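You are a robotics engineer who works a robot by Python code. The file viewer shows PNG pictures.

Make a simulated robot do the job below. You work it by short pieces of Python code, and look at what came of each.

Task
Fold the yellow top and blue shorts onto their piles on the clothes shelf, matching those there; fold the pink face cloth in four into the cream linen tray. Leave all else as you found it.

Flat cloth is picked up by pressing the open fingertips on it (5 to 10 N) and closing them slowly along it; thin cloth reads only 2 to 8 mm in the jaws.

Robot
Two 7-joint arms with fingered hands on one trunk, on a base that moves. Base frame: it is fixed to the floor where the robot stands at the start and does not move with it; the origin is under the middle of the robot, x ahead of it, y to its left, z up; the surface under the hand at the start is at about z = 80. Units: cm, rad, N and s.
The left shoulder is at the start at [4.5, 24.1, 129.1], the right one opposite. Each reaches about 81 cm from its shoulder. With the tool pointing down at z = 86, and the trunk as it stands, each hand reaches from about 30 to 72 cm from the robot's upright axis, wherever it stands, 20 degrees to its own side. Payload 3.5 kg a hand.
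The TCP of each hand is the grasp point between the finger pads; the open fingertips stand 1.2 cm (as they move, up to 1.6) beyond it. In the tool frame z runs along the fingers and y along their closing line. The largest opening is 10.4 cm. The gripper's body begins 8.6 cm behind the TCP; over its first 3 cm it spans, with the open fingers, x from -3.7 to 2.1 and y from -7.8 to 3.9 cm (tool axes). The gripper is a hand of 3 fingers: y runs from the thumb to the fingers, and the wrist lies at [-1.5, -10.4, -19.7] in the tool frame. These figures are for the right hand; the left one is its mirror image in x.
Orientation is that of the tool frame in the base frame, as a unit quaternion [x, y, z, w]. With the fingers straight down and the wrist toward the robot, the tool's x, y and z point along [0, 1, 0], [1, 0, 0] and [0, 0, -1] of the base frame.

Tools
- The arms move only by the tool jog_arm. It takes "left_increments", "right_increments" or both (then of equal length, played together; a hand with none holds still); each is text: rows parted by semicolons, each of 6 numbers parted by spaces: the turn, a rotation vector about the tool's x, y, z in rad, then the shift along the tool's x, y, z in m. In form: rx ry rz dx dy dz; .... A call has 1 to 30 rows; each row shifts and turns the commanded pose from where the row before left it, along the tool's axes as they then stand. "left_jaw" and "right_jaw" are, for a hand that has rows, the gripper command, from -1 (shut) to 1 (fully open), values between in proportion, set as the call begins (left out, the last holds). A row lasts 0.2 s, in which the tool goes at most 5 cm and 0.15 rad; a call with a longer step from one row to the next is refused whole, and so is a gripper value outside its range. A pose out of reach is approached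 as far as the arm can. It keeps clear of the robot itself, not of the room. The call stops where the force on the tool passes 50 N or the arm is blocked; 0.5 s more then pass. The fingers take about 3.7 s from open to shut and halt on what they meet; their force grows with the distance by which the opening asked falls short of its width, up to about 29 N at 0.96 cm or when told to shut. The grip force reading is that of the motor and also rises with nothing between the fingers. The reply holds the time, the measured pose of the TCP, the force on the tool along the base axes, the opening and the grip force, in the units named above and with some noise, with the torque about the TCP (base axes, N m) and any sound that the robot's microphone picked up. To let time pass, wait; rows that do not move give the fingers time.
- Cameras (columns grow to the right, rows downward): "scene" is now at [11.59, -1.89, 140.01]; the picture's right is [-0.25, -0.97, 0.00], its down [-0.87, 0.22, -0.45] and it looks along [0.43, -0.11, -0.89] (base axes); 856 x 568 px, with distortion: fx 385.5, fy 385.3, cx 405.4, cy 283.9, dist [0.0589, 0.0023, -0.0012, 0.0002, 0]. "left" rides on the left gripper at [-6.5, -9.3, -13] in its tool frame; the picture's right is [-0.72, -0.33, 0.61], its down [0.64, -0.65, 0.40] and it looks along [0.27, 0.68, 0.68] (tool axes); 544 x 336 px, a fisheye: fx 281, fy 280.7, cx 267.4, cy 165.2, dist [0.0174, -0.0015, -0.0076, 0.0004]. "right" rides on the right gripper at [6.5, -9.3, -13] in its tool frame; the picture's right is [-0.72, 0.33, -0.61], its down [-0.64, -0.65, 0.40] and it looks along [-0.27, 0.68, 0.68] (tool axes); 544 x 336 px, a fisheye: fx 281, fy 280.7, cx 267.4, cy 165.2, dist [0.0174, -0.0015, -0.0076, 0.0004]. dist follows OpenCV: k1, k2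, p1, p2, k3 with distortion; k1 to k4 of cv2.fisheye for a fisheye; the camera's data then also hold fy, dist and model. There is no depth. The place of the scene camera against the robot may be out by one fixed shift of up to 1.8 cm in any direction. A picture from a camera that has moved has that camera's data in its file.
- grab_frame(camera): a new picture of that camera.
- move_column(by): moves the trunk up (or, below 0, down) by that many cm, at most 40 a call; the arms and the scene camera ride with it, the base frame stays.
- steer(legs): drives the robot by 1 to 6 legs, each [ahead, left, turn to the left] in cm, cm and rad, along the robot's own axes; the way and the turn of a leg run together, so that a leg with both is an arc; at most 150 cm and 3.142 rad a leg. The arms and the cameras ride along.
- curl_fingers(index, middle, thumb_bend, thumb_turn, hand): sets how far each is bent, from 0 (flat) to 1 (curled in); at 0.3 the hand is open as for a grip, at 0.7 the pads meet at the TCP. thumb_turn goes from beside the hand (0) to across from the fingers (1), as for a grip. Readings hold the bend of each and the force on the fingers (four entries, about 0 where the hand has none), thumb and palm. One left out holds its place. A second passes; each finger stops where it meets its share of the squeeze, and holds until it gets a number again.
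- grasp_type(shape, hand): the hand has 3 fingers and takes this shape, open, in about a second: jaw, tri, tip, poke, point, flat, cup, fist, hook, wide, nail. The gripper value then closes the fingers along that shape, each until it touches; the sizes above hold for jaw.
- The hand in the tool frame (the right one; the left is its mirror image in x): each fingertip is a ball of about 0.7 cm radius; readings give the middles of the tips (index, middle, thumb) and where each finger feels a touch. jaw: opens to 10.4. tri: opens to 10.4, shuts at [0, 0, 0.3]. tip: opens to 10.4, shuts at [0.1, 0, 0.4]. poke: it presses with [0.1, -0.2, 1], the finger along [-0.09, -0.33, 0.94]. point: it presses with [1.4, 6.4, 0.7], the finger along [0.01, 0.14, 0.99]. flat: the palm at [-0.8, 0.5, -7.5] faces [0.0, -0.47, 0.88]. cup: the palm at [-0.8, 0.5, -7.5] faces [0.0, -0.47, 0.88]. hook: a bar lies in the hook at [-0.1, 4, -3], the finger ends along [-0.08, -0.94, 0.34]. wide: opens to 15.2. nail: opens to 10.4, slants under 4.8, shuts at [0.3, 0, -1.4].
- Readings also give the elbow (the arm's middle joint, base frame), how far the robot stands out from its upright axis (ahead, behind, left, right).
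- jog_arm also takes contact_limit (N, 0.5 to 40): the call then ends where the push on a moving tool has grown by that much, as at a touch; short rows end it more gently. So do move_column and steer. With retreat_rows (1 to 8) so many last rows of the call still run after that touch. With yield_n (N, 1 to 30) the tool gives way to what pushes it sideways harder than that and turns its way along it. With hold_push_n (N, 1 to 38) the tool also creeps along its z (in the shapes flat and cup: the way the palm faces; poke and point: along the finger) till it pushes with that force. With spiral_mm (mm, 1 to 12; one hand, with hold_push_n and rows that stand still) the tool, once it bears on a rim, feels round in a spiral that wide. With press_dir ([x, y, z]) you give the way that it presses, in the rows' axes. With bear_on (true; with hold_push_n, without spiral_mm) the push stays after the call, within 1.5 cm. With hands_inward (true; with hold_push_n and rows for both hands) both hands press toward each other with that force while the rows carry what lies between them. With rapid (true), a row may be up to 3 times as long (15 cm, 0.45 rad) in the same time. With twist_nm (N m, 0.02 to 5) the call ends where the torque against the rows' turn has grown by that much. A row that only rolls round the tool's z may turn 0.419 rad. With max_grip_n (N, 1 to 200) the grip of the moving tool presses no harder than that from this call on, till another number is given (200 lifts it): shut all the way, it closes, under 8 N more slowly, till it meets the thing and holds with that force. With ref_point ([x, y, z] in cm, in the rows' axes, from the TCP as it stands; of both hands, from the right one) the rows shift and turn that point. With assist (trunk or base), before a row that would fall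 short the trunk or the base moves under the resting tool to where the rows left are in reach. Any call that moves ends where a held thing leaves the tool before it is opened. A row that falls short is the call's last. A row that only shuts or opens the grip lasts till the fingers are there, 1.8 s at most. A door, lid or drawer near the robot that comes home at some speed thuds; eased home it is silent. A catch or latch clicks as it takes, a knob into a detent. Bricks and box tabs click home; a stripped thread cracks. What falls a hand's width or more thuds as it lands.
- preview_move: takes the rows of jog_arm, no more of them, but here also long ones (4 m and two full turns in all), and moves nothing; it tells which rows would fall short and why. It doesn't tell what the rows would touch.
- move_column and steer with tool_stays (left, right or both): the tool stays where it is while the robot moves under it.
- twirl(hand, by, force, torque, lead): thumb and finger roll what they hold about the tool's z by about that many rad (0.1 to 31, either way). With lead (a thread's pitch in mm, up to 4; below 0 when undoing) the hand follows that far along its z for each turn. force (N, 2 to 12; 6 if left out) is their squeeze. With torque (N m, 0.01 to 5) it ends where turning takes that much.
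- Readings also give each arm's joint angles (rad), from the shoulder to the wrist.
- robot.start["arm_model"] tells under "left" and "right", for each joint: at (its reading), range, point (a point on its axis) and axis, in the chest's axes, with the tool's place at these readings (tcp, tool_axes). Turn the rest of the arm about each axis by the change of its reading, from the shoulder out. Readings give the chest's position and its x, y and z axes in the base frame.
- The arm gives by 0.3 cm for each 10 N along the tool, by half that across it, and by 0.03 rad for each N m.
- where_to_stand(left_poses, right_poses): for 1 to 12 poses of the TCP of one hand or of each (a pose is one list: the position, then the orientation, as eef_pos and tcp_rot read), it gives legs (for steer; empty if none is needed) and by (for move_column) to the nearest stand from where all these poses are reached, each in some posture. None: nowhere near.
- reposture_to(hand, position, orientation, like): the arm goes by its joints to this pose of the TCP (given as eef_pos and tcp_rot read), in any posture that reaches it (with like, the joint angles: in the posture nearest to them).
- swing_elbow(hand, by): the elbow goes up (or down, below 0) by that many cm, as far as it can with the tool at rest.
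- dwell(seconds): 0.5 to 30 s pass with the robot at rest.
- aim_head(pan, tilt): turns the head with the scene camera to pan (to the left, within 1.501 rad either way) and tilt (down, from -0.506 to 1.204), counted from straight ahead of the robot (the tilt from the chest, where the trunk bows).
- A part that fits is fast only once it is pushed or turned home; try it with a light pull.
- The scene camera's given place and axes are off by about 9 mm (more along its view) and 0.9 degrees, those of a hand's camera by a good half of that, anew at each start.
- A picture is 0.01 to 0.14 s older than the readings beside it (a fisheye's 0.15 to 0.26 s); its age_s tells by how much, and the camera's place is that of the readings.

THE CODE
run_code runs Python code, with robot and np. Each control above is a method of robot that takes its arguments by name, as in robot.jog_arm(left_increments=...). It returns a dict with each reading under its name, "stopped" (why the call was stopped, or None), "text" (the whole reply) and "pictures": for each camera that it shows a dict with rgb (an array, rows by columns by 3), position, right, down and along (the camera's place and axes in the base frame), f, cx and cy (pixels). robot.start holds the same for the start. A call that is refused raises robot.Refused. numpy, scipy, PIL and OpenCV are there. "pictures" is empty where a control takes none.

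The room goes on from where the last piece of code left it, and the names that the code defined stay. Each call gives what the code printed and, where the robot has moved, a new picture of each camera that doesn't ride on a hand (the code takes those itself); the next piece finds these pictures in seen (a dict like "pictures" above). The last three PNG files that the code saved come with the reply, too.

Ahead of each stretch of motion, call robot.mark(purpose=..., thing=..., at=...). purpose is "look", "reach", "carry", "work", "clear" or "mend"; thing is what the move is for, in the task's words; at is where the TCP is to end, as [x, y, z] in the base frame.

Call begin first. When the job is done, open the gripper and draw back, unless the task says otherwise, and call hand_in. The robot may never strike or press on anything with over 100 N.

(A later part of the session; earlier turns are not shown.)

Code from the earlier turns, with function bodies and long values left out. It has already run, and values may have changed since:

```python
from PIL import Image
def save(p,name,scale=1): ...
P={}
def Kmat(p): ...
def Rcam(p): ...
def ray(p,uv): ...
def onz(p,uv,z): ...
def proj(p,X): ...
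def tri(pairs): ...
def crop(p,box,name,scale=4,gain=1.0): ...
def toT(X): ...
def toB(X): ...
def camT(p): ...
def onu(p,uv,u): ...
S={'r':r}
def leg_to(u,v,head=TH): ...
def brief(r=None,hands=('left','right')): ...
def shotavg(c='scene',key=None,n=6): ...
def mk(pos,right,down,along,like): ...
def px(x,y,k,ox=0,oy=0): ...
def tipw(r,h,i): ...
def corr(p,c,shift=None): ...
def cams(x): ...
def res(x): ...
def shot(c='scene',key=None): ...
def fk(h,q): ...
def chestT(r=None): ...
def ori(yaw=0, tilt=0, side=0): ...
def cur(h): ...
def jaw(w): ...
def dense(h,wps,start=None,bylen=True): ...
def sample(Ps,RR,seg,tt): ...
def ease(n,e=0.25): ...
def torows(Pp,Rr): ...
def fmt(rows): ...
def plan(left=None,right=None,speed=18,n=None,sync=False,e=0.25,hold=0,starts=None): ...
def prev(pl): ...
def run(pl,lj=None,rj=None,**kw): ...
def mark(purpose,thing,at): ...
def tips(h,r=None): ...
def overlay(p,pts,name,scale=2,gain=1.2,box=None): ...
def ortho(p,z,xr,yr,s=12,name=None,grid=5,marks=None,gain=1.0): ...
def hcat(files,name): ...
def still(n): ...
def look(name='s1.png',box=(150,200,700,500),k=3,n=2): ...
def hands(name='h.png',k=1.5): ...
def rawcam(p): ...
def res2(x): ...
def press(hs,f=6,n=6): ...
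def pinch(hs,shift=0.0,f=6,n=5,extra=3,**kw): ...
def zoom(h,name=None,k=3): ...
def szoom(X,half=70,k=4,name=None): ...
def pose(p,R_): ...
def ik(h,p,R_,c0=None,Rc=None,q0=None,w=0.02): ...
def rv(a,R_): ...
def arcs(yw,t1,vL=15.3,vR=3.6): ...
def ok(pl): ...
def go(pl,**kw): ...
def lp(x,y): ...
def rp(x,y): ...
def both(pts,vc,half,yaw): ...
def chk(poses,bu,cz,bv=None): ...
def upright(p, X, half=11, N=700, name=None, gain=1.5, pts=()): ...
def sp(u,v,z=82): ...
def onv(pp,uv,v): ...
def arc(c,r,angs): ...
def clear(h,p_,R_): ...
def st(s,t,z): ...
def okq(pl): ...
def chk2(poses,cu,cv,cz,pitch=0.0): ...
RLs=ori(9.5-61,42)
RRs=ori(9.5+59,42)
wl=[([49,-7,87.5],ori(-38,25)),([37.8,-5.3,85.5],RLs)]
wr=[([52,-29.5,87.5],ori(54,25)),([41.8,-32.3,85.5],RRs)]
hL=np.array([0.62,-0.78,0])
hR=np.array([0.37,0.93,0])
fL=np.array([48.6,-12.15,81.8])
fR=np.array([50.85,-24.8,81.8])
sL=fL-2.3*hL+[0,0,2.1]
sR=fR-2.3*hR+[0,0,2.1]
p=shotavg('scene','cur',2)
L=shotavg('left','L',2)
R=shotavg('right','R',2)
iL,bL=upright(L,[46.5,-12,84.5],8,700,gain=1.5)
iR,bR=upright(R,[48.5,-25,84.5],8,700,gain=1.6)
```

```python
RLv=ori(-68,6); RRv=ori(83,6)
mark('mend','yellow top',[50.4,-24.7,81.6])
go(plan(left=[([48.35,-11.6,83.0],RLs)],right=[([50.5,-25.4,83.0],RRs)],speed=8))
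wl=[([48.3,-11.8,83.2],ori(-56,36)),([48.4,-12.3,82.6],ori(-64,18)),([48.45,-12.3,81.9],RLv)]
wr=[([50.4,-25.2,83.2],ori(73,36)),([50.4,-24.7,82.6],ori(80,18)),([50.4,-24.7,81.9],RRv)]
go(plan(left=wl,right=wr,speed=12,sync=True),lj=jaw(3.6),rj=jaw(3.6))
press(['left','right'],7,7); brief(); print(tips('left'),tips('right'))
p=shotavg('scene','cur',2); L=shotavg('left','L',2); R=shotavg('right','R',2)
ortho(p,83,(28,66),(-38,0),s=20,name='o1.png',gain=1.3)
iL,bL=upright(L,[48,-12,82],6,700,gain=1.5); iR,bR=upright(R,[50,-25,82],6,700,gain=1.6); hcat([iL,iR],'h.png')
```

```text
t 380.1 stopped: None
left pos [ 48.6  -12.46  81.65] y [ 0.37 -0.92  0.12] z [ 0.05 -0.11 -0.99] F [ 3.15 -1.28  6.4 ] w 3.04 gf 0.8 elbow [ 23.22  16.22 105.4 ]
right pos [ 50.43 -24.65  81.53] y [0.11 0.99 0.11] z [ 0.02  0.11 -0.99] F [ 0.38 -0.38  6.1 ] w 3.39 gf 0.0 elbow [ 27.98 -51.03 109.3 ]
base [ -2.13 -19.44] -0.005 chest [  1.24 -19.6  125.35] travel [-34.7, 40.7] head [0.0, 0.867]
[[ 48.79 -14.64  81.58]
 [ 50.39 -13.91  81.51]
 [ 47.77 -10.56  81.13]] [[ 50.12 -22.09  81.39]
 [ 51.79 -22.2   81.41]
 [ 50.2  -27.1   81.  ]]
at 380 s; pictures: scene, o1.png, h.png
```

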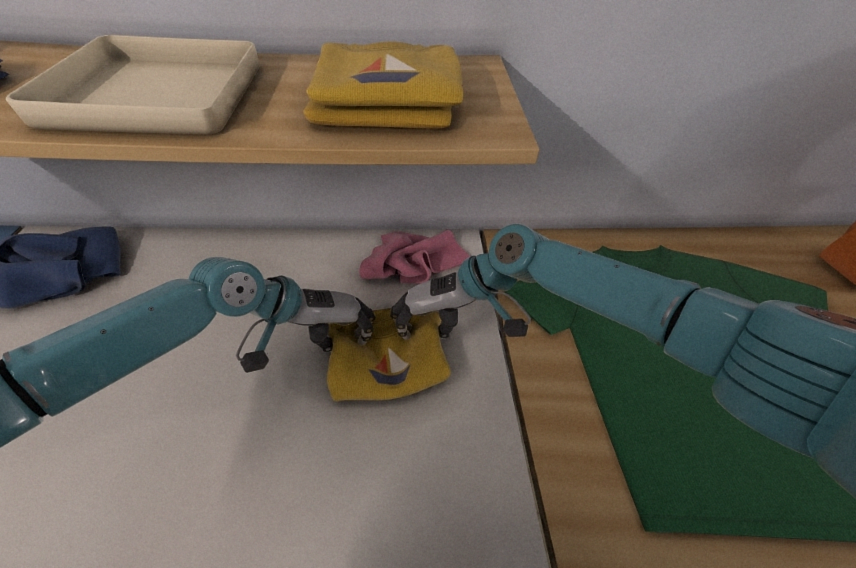

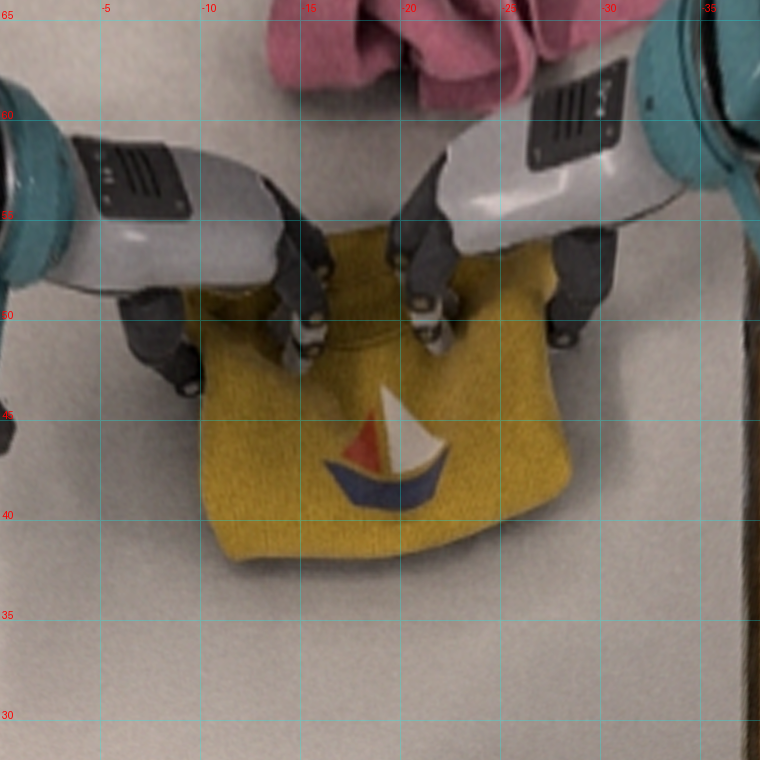

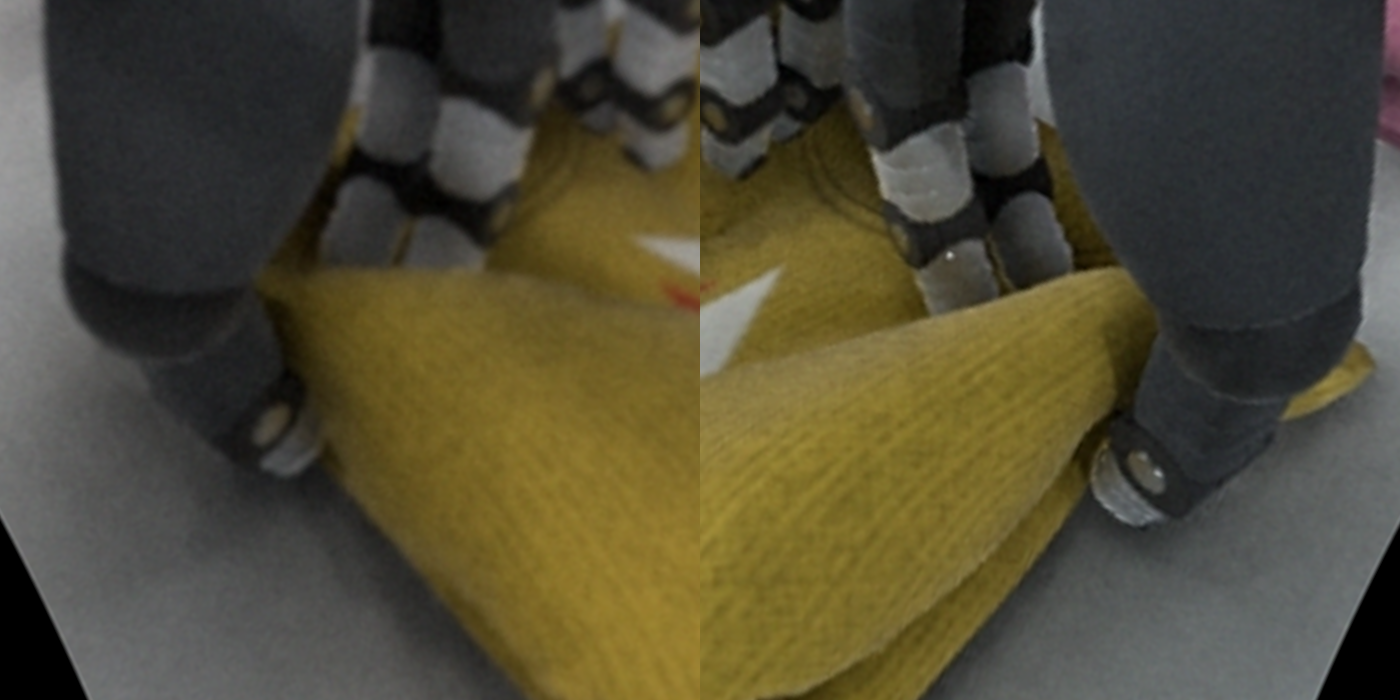

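```python
rows=[[0.025,0,0,0,0.0018,0]]*2+[[0,0,0,0,0.0018,0]]*4+[[0]*6]*3
S['r']=robot.jog_arm(left_increments=fmt(rows),right_increments=fmt(rows),left_jaw=-1,right_jaw=-1,hold_push_n=8,max_grip_n=16); brief(); print(tips('left'),tips('right'))
pl_,_=cur('left'); pr_,_=cur('right')
mark('carry','yellow top',[67,-26,121.5])
go(plan(left=[(pl_+[-0.2,0.2,2],ori(-67,9)),(pl_+[-0.5,0.5,4.6],ori(-65,20))],right=[(pr_+[-0.1,-0.2,2],ori(82,9)),(pr_+[-0.3,-0.5,4.6],ori(79,20))],speed=9,sync=True)); brief()
p=shotavg('scene','cur',2); L=shotavg('left','L',2); R=shotavg('right','R',2)
ortho(p,85,(28,66),(-38,0),s=20,name='o1.png',gain=1.3)
iL,bL=upright(L,[46.5,-13,84],8,700,gain=1.5); iR,bR=upright(R,[48.5,-24,84],8,700,gain=1.6); hcat([iL,iR],'h.png')
```

```text
t 382.4 stopped: None
left pos [ 48.97 -13.33  81.76] y [ 0.38 -0.92  0.06] z [ 0.03 -0.05 -1.  ] F [ 2.51 -0.03  8.2 ] w 1.25 gf 15.4 elbow [ 24.3   14.94 105.8 ]
right pos [ 50.58 -23.4   81.65] y [0.12 0.99 0.06] z [ 0.01  0.06 -1.  ] F [0.32 1.55 6.5 ] w 0.08 gf 16.0 elbow [ 28.7  -49.64 109.8 ]
base [ -2.13 -19.44] -0.003 chest [  1.22 -19.58 125.35] travel [-34.7, 40.7] head [0.0, 0.867]
[[ 48.91 -14.73  81.58]
 [ 50.45 -13.9   81.54]
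 [ 48.56 -12.62  81.51]] [[ 50.19 -22.2   81.27]
 [ 51.85 -22.47  81.38]
 [ 50.6  -24.04  81.17]]
t 384.5 stopped: None
left pos [ 48.5  -12.89  85.9 ] y [ 0.4  -0.85  0.33] z [ 0.14 -0.3  -0.94] F [ 2.91 -2.78 -1.4 ] w 1.05 gf 16.1 elbow [ 20.56  18.9  104.7 ]
right pos [ 50.23 -24.04  85.59] y [0.18 0.93 0.33] z [ 0.06  0.33 -0.94] F [ 0.8   0.67 -2.9 ] w 0.0 gf 15.7 elbow [ 25.6  -54.64 107.9 ]
base [ -2.13 -19.44] -0.005 chest [  1.36 -19.58 125.34] travel [-34.7, 40.7] head [0.0, 0.867]
at 385 s; pictures: scene, o1.png, h.png
```

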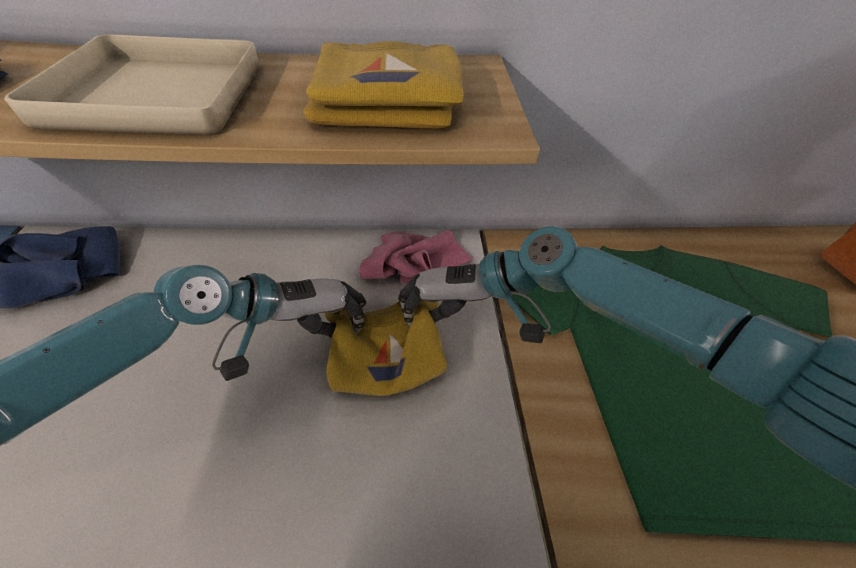

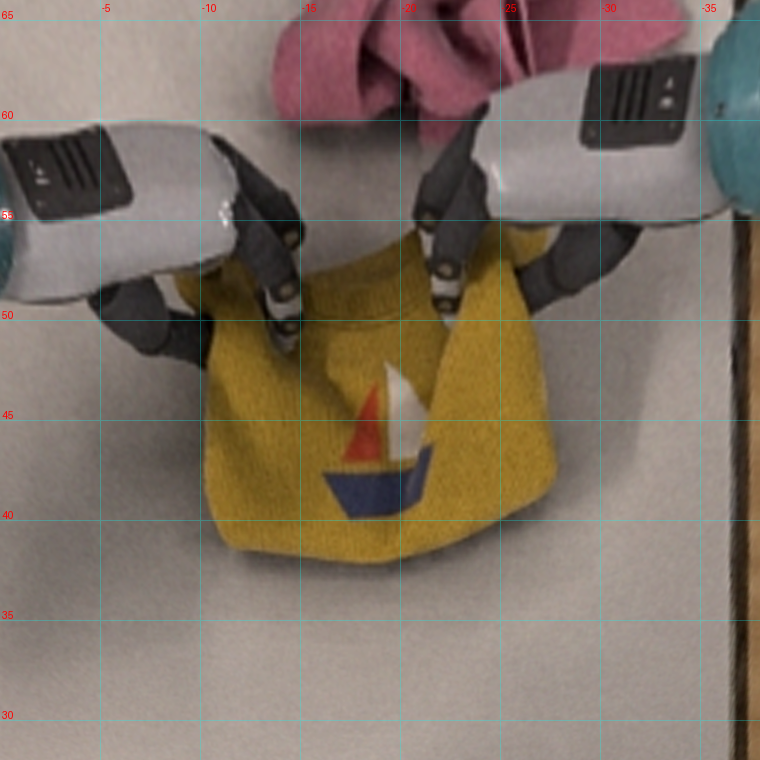

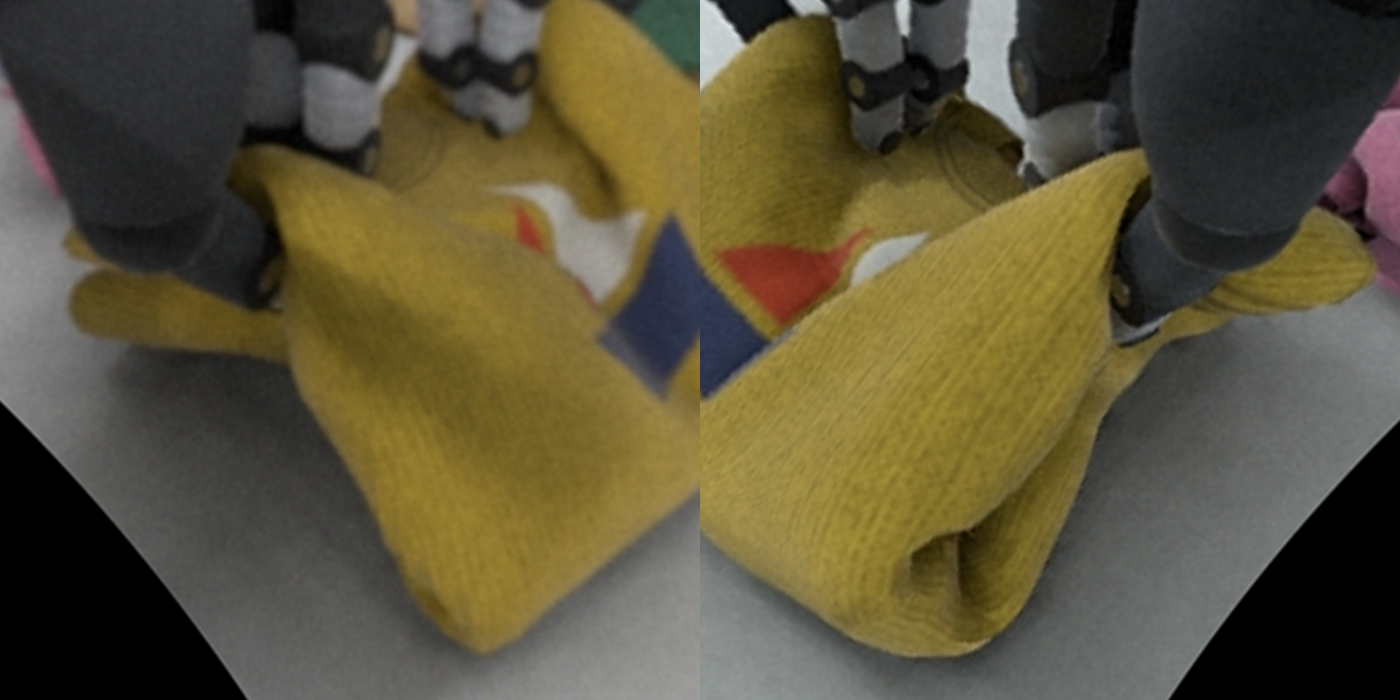

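```python
vc=-19.2; hw=5.75
RLk=ori(-62,38); RRk=ori(62,38)
wl=[([46.5,-13.1,91],ori(-64,30)),([44.5,vc+hw,98],RLk)]
wr=[([47.3,-24.5,91],ori(71,30)),([44.5,vc-hw,98],RRk)]
go(plan(left=wl,right=wr,speed=11,sync=True)); brief()
look('s1.png',box=(250,180,550,420),k=4,n=1); L=shotavg('left','L',1); R=shotavg('right','R',1)
iL,bL=upright(L,[44,-16,94],10,700,gain=1.5); iR,bR=upright(R,[44,-22,94],10,700,gain=1.6); hcat([iL,iR],'h.png')
```

```text
t 386.9 stopped: None
left pos [ 44.48 -13.41  97.98] y [ 0.37 -0.69  0.62] z [ 0.29 -0.55 -0.78] F [ 1.82 -1.73 -0.6 ] w 1.01 gf 15.9 elbow [ 15.52  24.15 105.5 ]
right pos [ 44.56 -25.04  98.  ] y [0.37 0.7  0.62] z [ 0.29  0.55 -0.79] F [ 1.42  1.25 -1.5 ] w 0.0 gf 16.0 elbow [ 19.35 -65.54 111.7 ]
base [ -2.13 -19.44] -0.005 chest [  1.4  -19.59 125.29] travel [-34.7, 40.7] head [0.0, 0.867]
at 389 s; pictures: scene, s1.png, h.png
```

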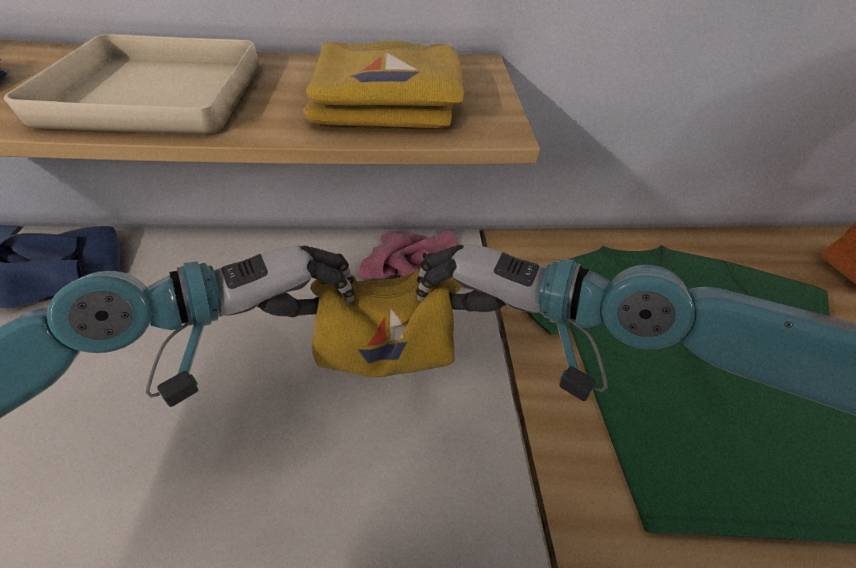

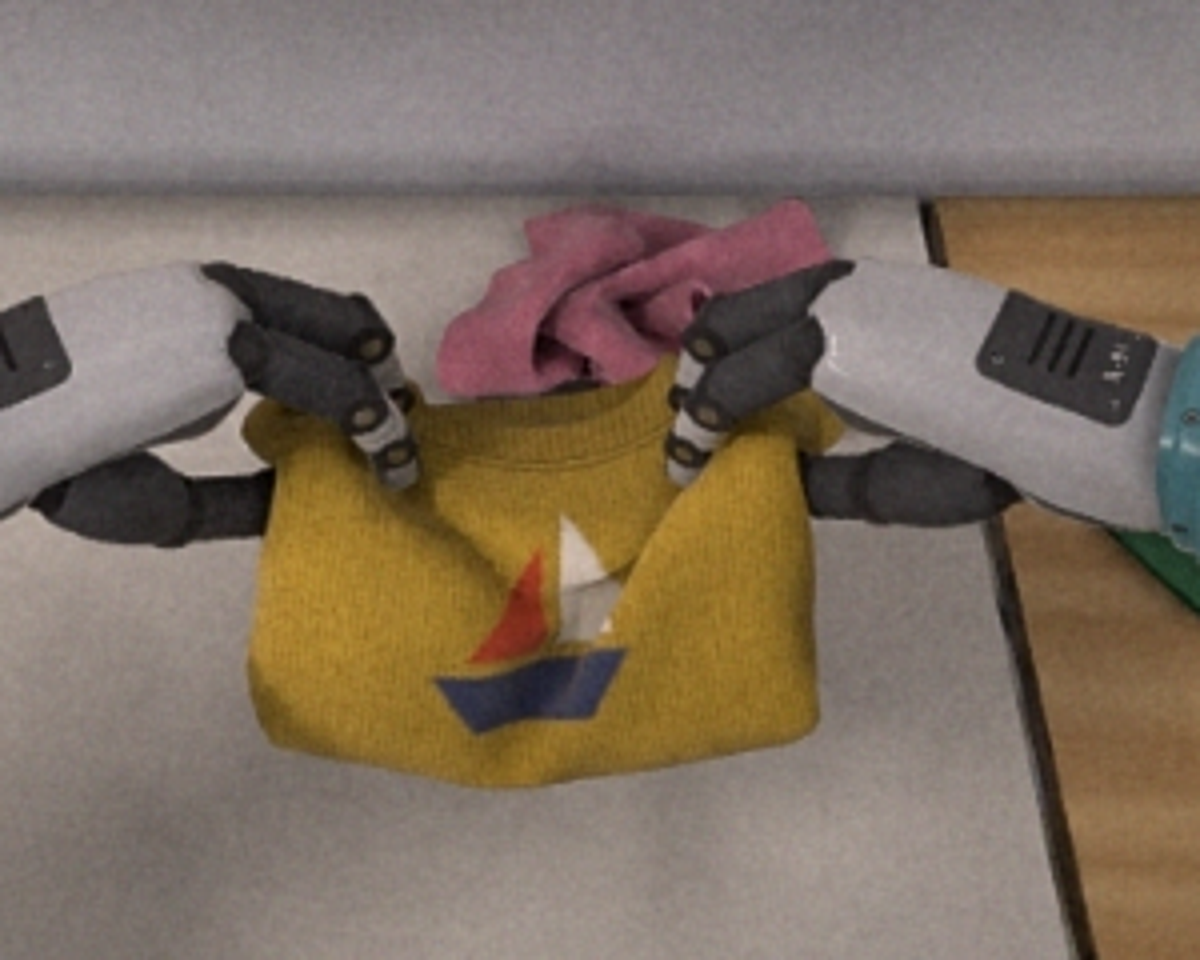

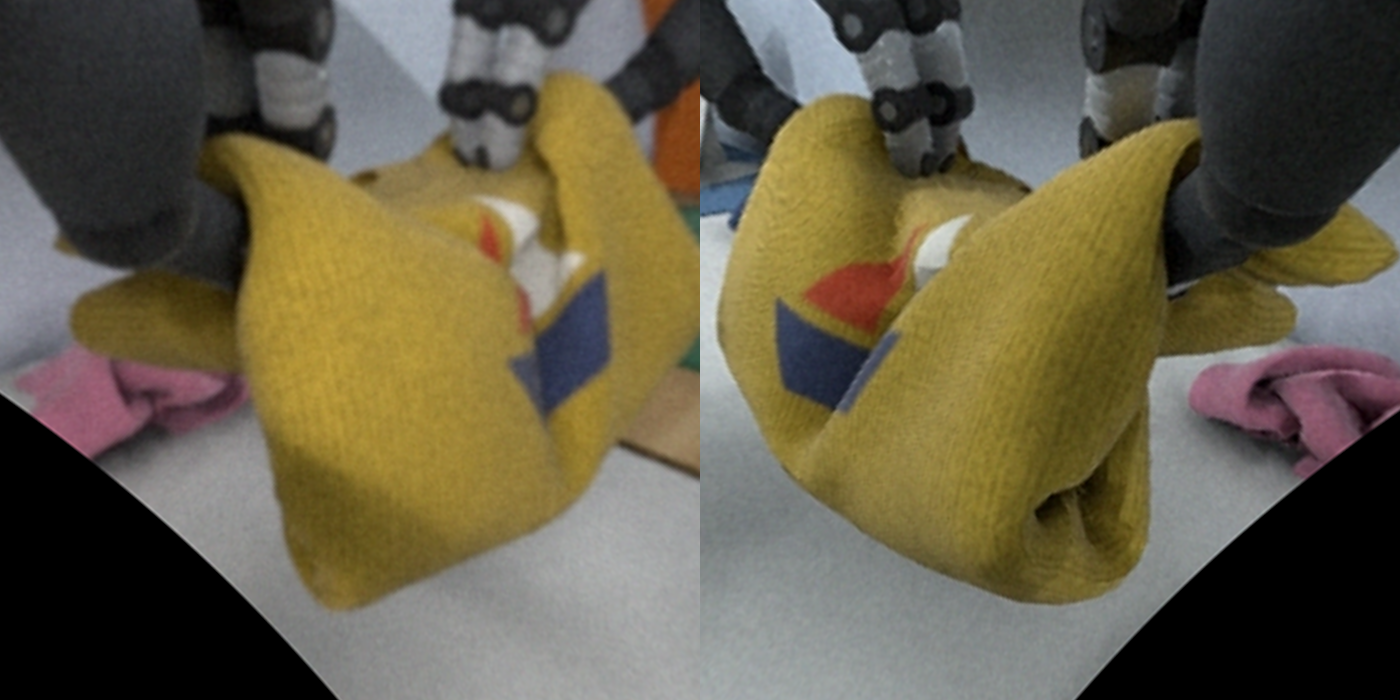

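```python
p=P['cur']
print('mid',tri([(p,px(520,783,4,250,180)),(L,bL(565,500)),(R,bR(85,468))]))
print('left',tri([(p,px(275,742,4,250,180)),(L,bL(325,600))]))
print('right',tri([(p,px(810,730,4,250,180)),(R,bR(290,570))]))
S['r']=robot.move_column(by=18); brief()
wl=[([45,vc+hw,124],RLk),([50,vc+hw,130.5],ori(-60,39)),([58,vc+hw,131],ori(-58,40)),([64,vc+hw,129.5],ori(-57,40))]
wr=[([45,vc-hw,124],RRk),([50,vc-hw,130.5],ori(60,39)),([58,vc-hw,131],ori(58,40)),([64,vc-hw,129.5],ori(57,40))]
print(okq(plan(left=wl,right=wr,speed=14,sync=True)))
print(okq(plan(left=wl+[([68,vc+hw,121.5],ori(-56,40))],right=wr+[([68,vc-hw,121.5],ori(56,40))],speed=14,sync=True)))
```

```text
mid (array([ 37.68, -18.14,  90.96]), [0.27, 0.26, 0.29])
left (array([ 39.18, -10.52,  91.57]), [0.22, 0.22])
right (array([ 37.75, -27.37,  93.71]), [0.2, 0.2])
t 395.8 stopped: None
left pos [ 44.49 -13.4  115.87] y [ 0.37 -0.69  0.62] z [ 0.29 -0.55 -0.78] F [ 2.27 -1.   -0.2 ] w 1.01 gf 16.0 elbow [ 13.5   21.23 121.6 ]
right pos [ 44.5  -25.03 115.92] y [0.37 0.7  0.62] z [ 0.29  0.55 -0.79] F [ 0.98  1.28 -2.4 ] w 0.0 gf 16.2 elbow [ 14.76 -61.62 123.5 ]
base [ -2.12 -19.45] -0.005 chest [ -1.36 -19.59 143.39] travel [-52.7, 22.7] head [0.0, 0.867]
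True
right hand would fall short: row 18 (row 18: the arm is stretched; short by 1.0 cm and 0.0 rad; the last pose
at 396 s; pictures: scene
```

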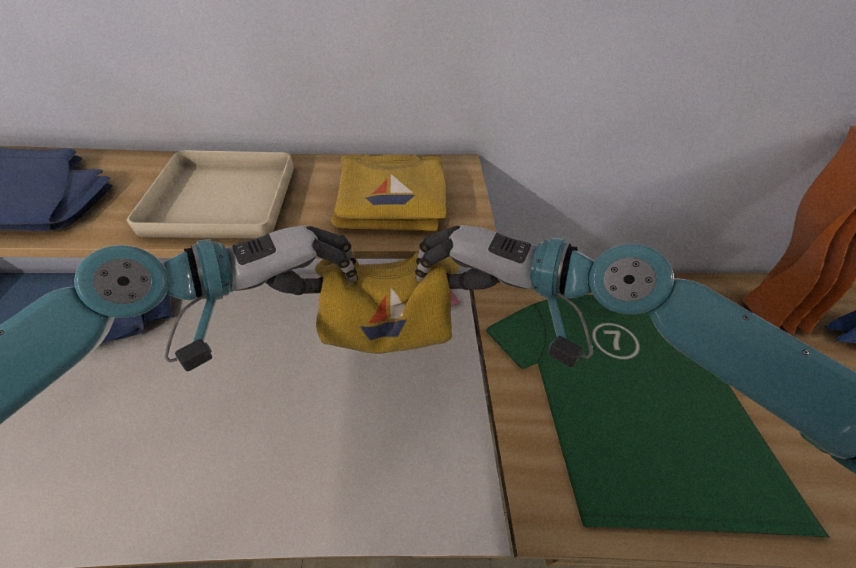

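```python
p=shotavg('scene','pile',4)
ortho(p,118.6,(50,78),(-34,-4),s=30,name='o1.png',gain=1.3)
```

```text
at 396 s; pictures: o1.png
```

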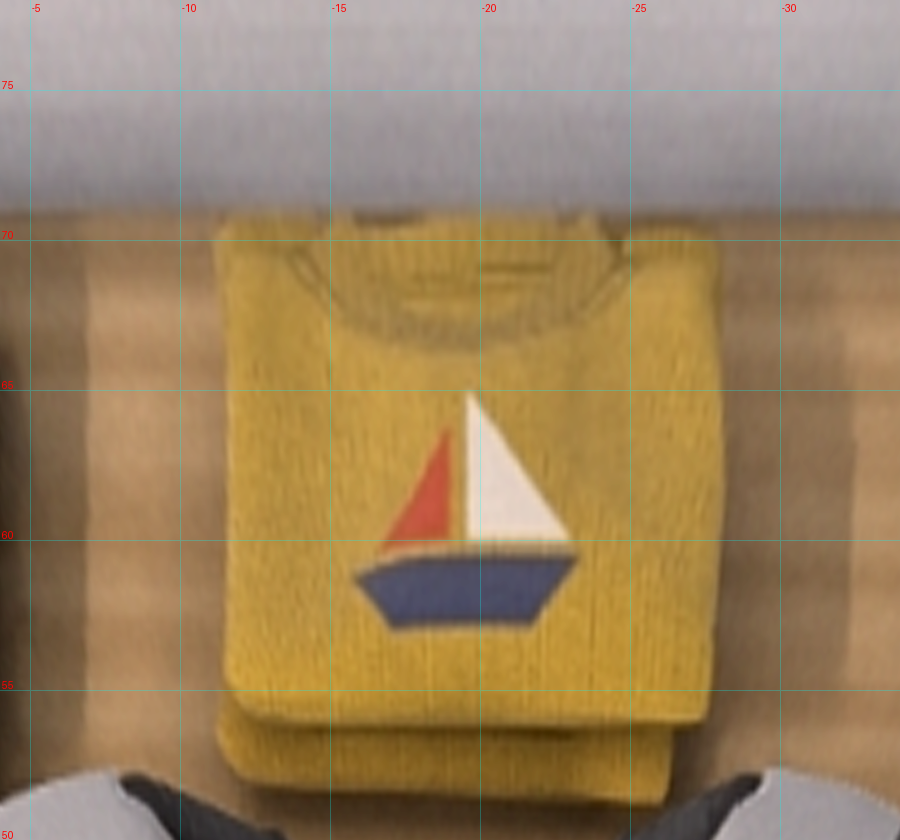

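```python
vc=-19.55
wl=[([45,vc+hw,124],RLk),([50,vc+hw,130.3],ori(-60,39)),([58,vc+hw,130.8],ori(-57,40)),([62.6,vc+hw,129],ori(-55,40))]
wr=[([45,vc-hw,124],RRk),([50,vc-hw,130.3],ori(60,39)),([58,vc-hw,130.8],ori(57,40)),([62.6,vc-hw,129],ori(55,40))]
print(okq(plan(left=wl+[([67.4,vc+hw,121.3],ori(-52,40))],right=wr+[([67.4,vc-hw,121.3],ori(52,40))],speed=14,sync=True)))
go(plan(left=wl,right=wr,speed=14,sync=True)); brief()
p=look('s1.png',box=(270,70,520,270),k=5,n=2); L=shotavg('left','L',2); R=shotavg('right','R',2)
iL,bL=upright(L,[59,-16,122],10,700,gain=1.4); iR,bR=upright(R,[59,-23,122],10,700,gain=1.5); hcat([iL,iR],'h.png')
```

```text
True
t 399.9 stopped: None
left pos [ 62.55 -13.89 129.14] y [ 0.44 -0.63  0.64] z [ 0.37 -0.52 -0.77] F [ 1.32 -1.07 -0.2 ] w 1.01 gf 15.6 elbow [ 26.53  12.74 129.9 ]
right pos [ 62.58 -25.37 129.14] y [0.44 0.63 0.64] z [ 0.36  0.53 -0.77] F [ 1.08  1.54 -1.9 ] w 0.0 gf 16.5 elbow [ 26.62 -52.69 130.9 ]
base [ -2.13 -19.44] -0.005 chest [ -1.4  -19.58 143.4 ] travel [-52.7, 22.7] head [0.0, 0.867]
at 401 s; pictures: scene, s1.png, h.png
```

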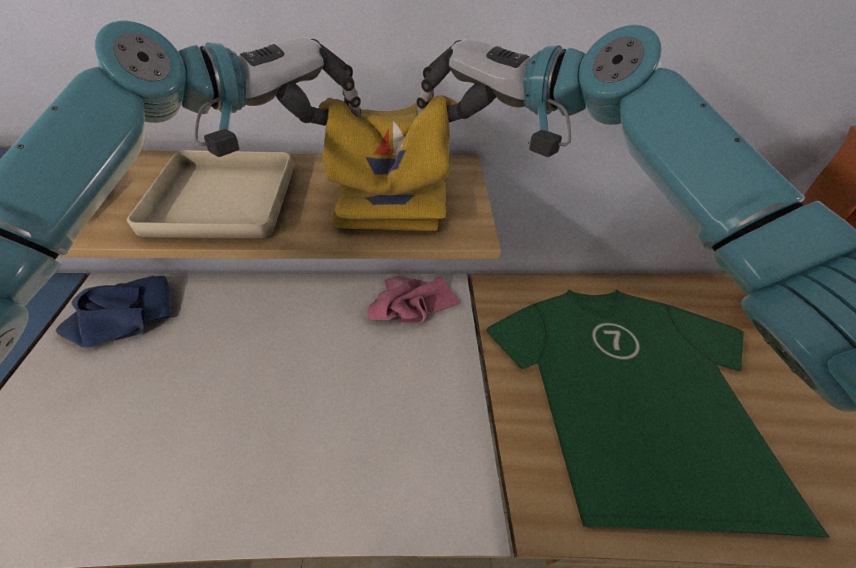

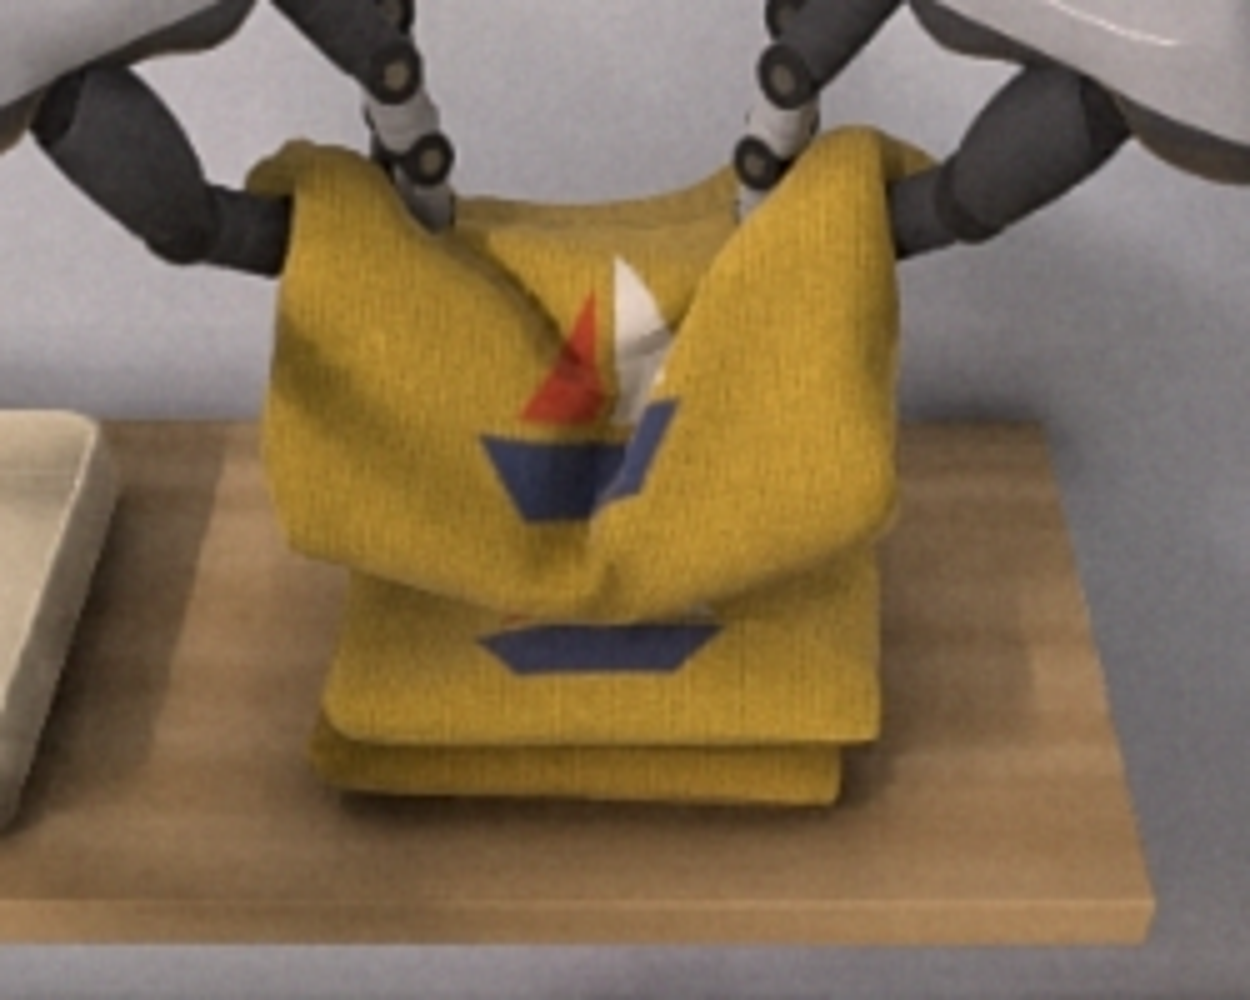

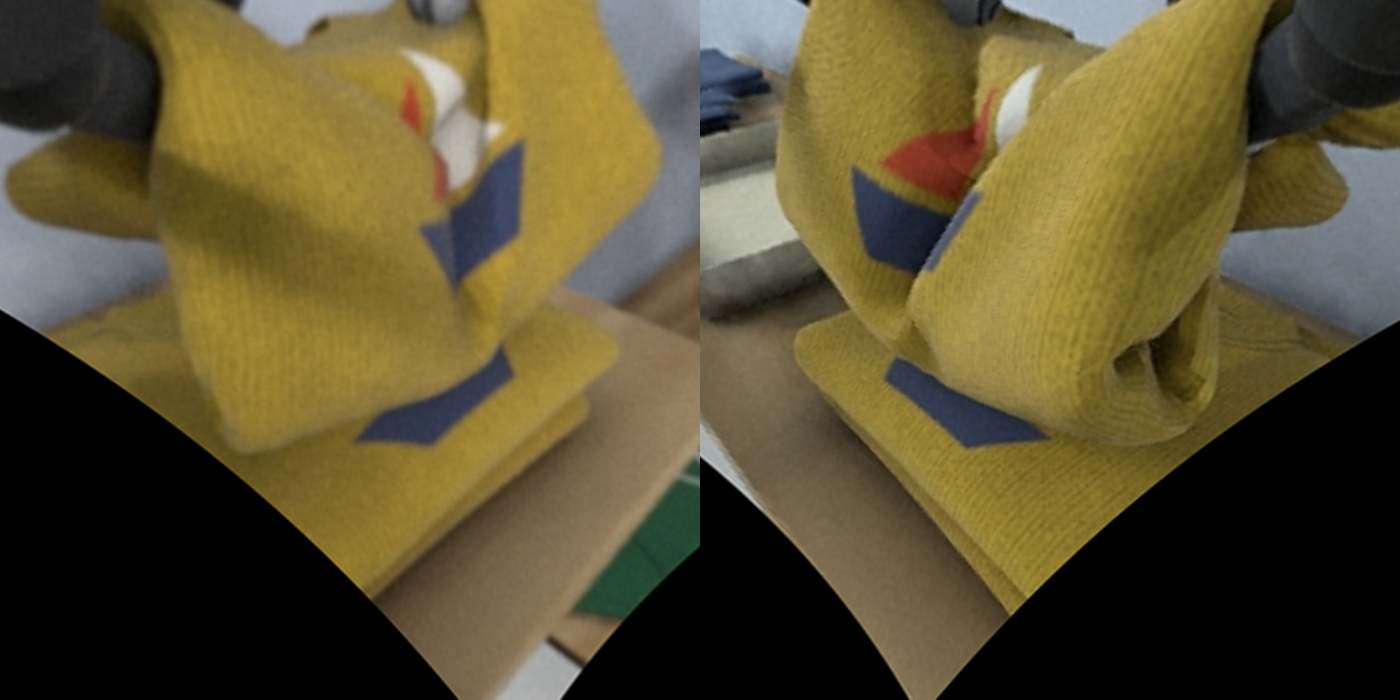

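```python
W=[(62.4,127.2,5.9,55),(64.3,125.2,6.1,54),(66.2,123.2,6.3,53),(67.1,121.6,6.4,52)]
wl=[([u,vc+h_,z],ori(-y_,40)) for u,z,h_,y_ in W]; wr=[([u,vc-h_,z],ori(y_,40)) for u,z,h_,y_ in W]
go(plan(left=wl,right=wr,speed=7,sync=True)); brief()
p=shotavg('scene','cur',3); L=shotavg('left','L',2); R=shotavg('right','R',2)
hcat([overlay(p,[],None,4,1.3,(290,90,490,260)),ortho(p,121,(48,76),(-33,-6),s=24,gain=1.3)],'s1.png')
iL,bL=upright(L,[62,-13,121],10,700,gain=1.4); iR,bR=upright(R,[62,-26,121],10,700,gain=1.5); hcat([iL,iR],'h.png')
```

```text
t 403.3 stopped: None
left pos [ 67.06 -13.29 121.67] y [ 0.47 -0.6   0.65] z [ 0.39 -0.51 -0.76] F [ 0.86 -4.85  1.9 ] w 1.01 gf 15.6 elbow [ 27.88   7.77 130.3 ]
right pos [ 67.09 -25.83 121.56] y [0.47 0.6  0.65] z [ 0.4   0.51 -0.76] F [ 0.3   4.69 -0.5 ] w 0.0 gf 16.1 elbow [ 27.87 -47.17 130.8 ]
base [ -2.13 -19.44] -0.005 chest [ -1.43 -19.58 143.4 ] travel [-52.7, 22.7] head [0.0, 0.867]
Traceback (most recent call last):
  File "code131", line 5, in <module>
    hcat([overlay(p,[],None,4,1.3,(290,90,490,260)),ortho(p,121,(48,76),(-33,-6),s=24,gain=1.3)],'s1.png')
    ~~~~^^^^^^^^^^^^^^^^^^^^^^^^^^^^^^^^^^^^^^^^^^^^^^^^^^^^^^^^^^^^^^^^^^^^^^^^^^^^^^^^^^^^^^^^^^^^^^^^^^
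  File "code12", line 9, in hcat
    ims=[Image.open(f) if isinstance(f,str) else f for f in files]; W=sum(i.width for i in ims);H=max(i.height for i in ims)
                                                                      ~~~^^^^^^^^^^^^^^^^^^^^^^
  File "code12", line 9, in <genexpr>
    ims=[Image.open(f) if isinstance(f,str) else f for f in files]; W=sum(i.width for i in ims);H=max(i.height for i in ims)
                                                                          ^^^^^^^
AttributeError: 'numpy.ndarray' object has no attribute 'width'
at 403 s; pictures: scene
```

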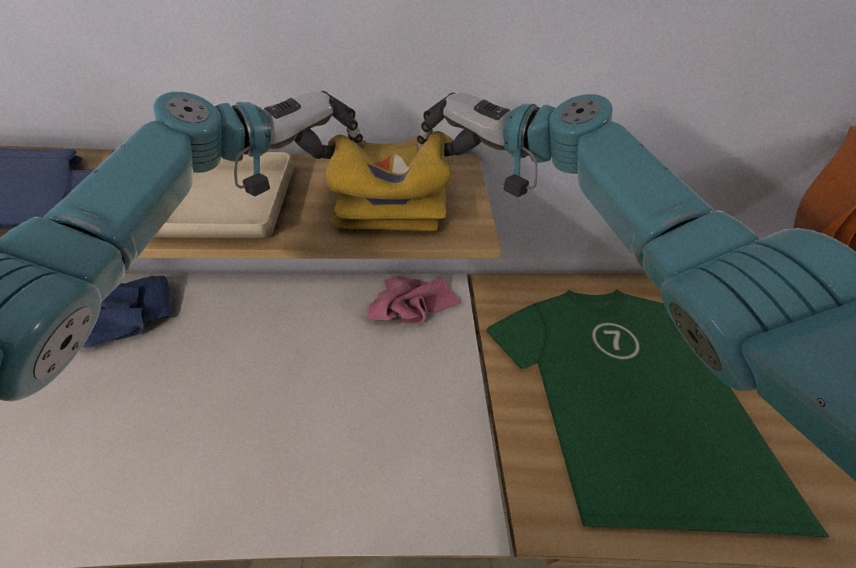

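```python
def orth(*a,**k):
    k['name']='_t.png'; ortho(*a,**k); im=Image.open('_t.png').copy()
    import os; os.remove('_t.png'); return im
hcat([overlay(p,[],None,4,1.3,(290,90,490,260)),orth(p,121,(48,76),(-33,-6),s=24,gain=1.3)],'s1.png')
iL,bL=upright(L,[62,-13,121],10,700,gain=1.4); iR,bR=upright(R,[62,-26,121],10,700,gain=1.5); hcat([iL,iR],'h.png')
```

```text
at 403 s; pictures: s1.png, h.png
```

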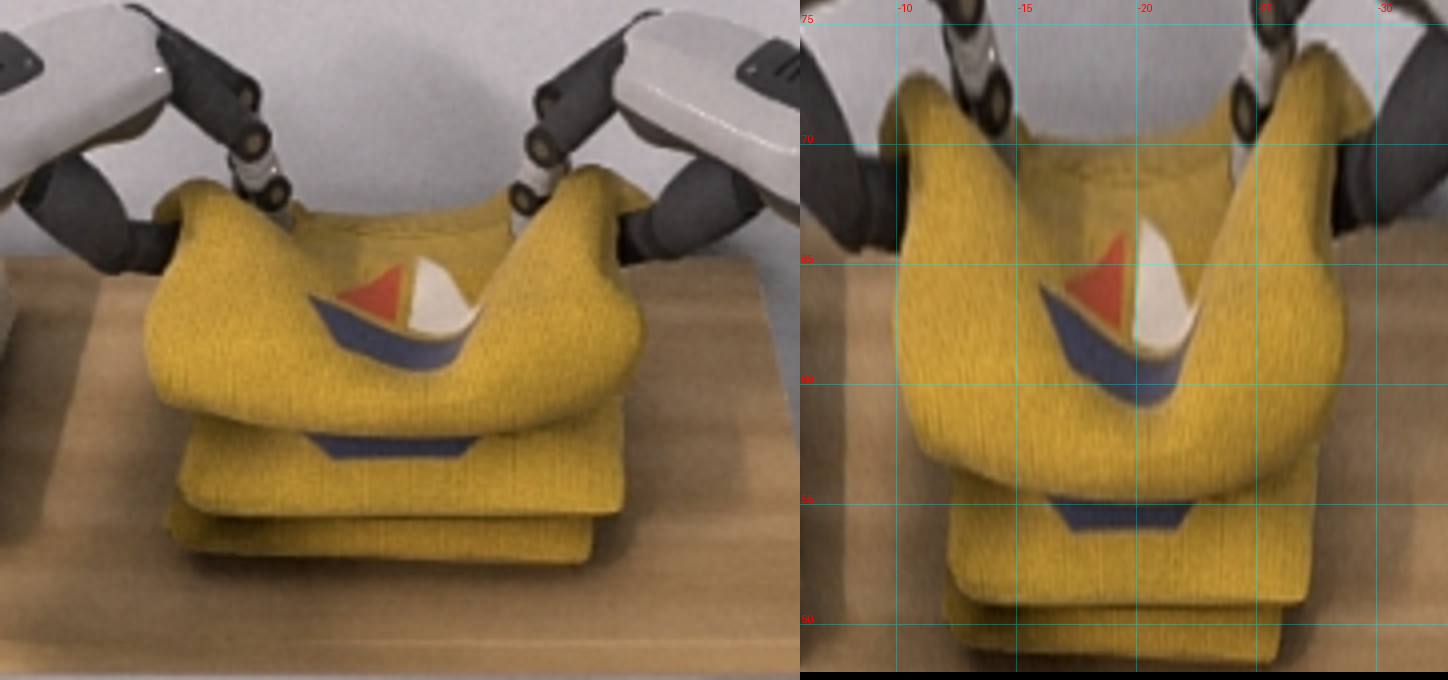

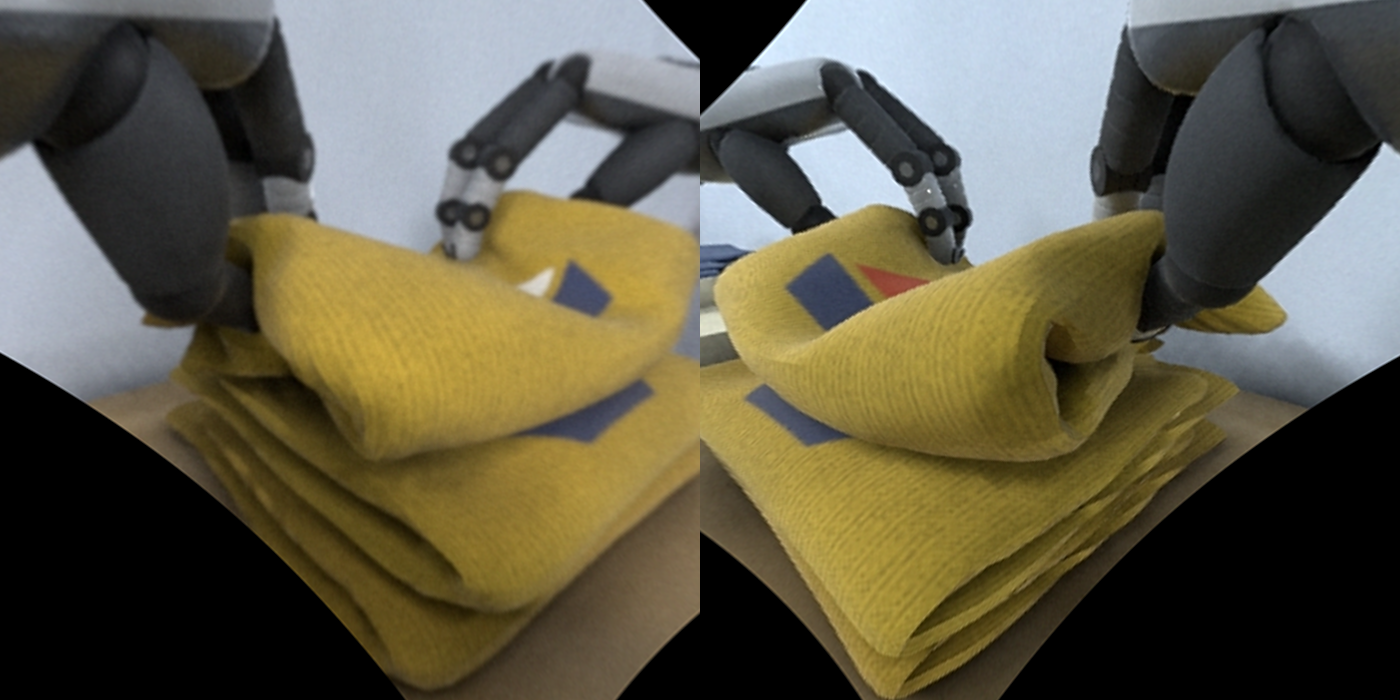

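```python
mark('clear','yellow top',[63,-33,125])
W=[(66.7,121.7,6.15,52),(66.5,122.2,6.5,52),(66.0,122.7,8.2,53),(65.2,122.9,10.8,54),(64,123.8,13.2,55),(62.5,126,14.5,55)]
wl=[([u,vc+h_,z],ori(-y_,40)) for u,z,h_,y_ in W]; wr=[([u,vc-h_,z],ori(y_,40)) for u,z,h_,y_ in W]
go(plan(left=wl[:1],right=wr[:1],n=2,e=0))
go(plan(left=wl[1:],right=wr[1:],speed=5,sync=True),lj=jaw(3.6),rj=jaw(3.6)); brief()
p=shotavg('scene','cur',3); L=shotavg('left','L',2); R=shotavg('right','R',2)
hcat([overlay(p,[],None,4,1.3,(290,90,490,260)),orth(p,121,(48,76),(-33,-6),s=24,gain=1.3)],'s1.png')
iL,bL=upright(L,[63,-13,120.5],11,700,gain=1.4); iR,bR=upright(R,[63,-26,120.5],11,700,gain=1.5); hcat([iL,iR],'h.png')
```

```text
t 407.5 stopped: None
left pos [ 62.53  -4.82 125.93] y [ 0.44 -0.63  0.64] z [ 0.37 -0.52 -0.77] F [ 1.37 -0.94  0.2 ] w 3.39 gf 0.0 elbow [ 24.69  16.08 128.9 ]
right pos [ 62.47 -34.16 126.07] y [0.44 0.63 0.64] z [ 0.37  0.52 -0.77] F [ 1.14  0.38 -1.6 ] w 3.55 gf 0.0 elbow [ 24.57 -56.06 129.7 ]
base [ -2.13 -19.44] -0.005 chest [ -1.39 -19.57 143.36] travel [-52.7, 22.7] head [0.0, 0.867]
at 408 s; pictures: scene, s1.png, h.png
```

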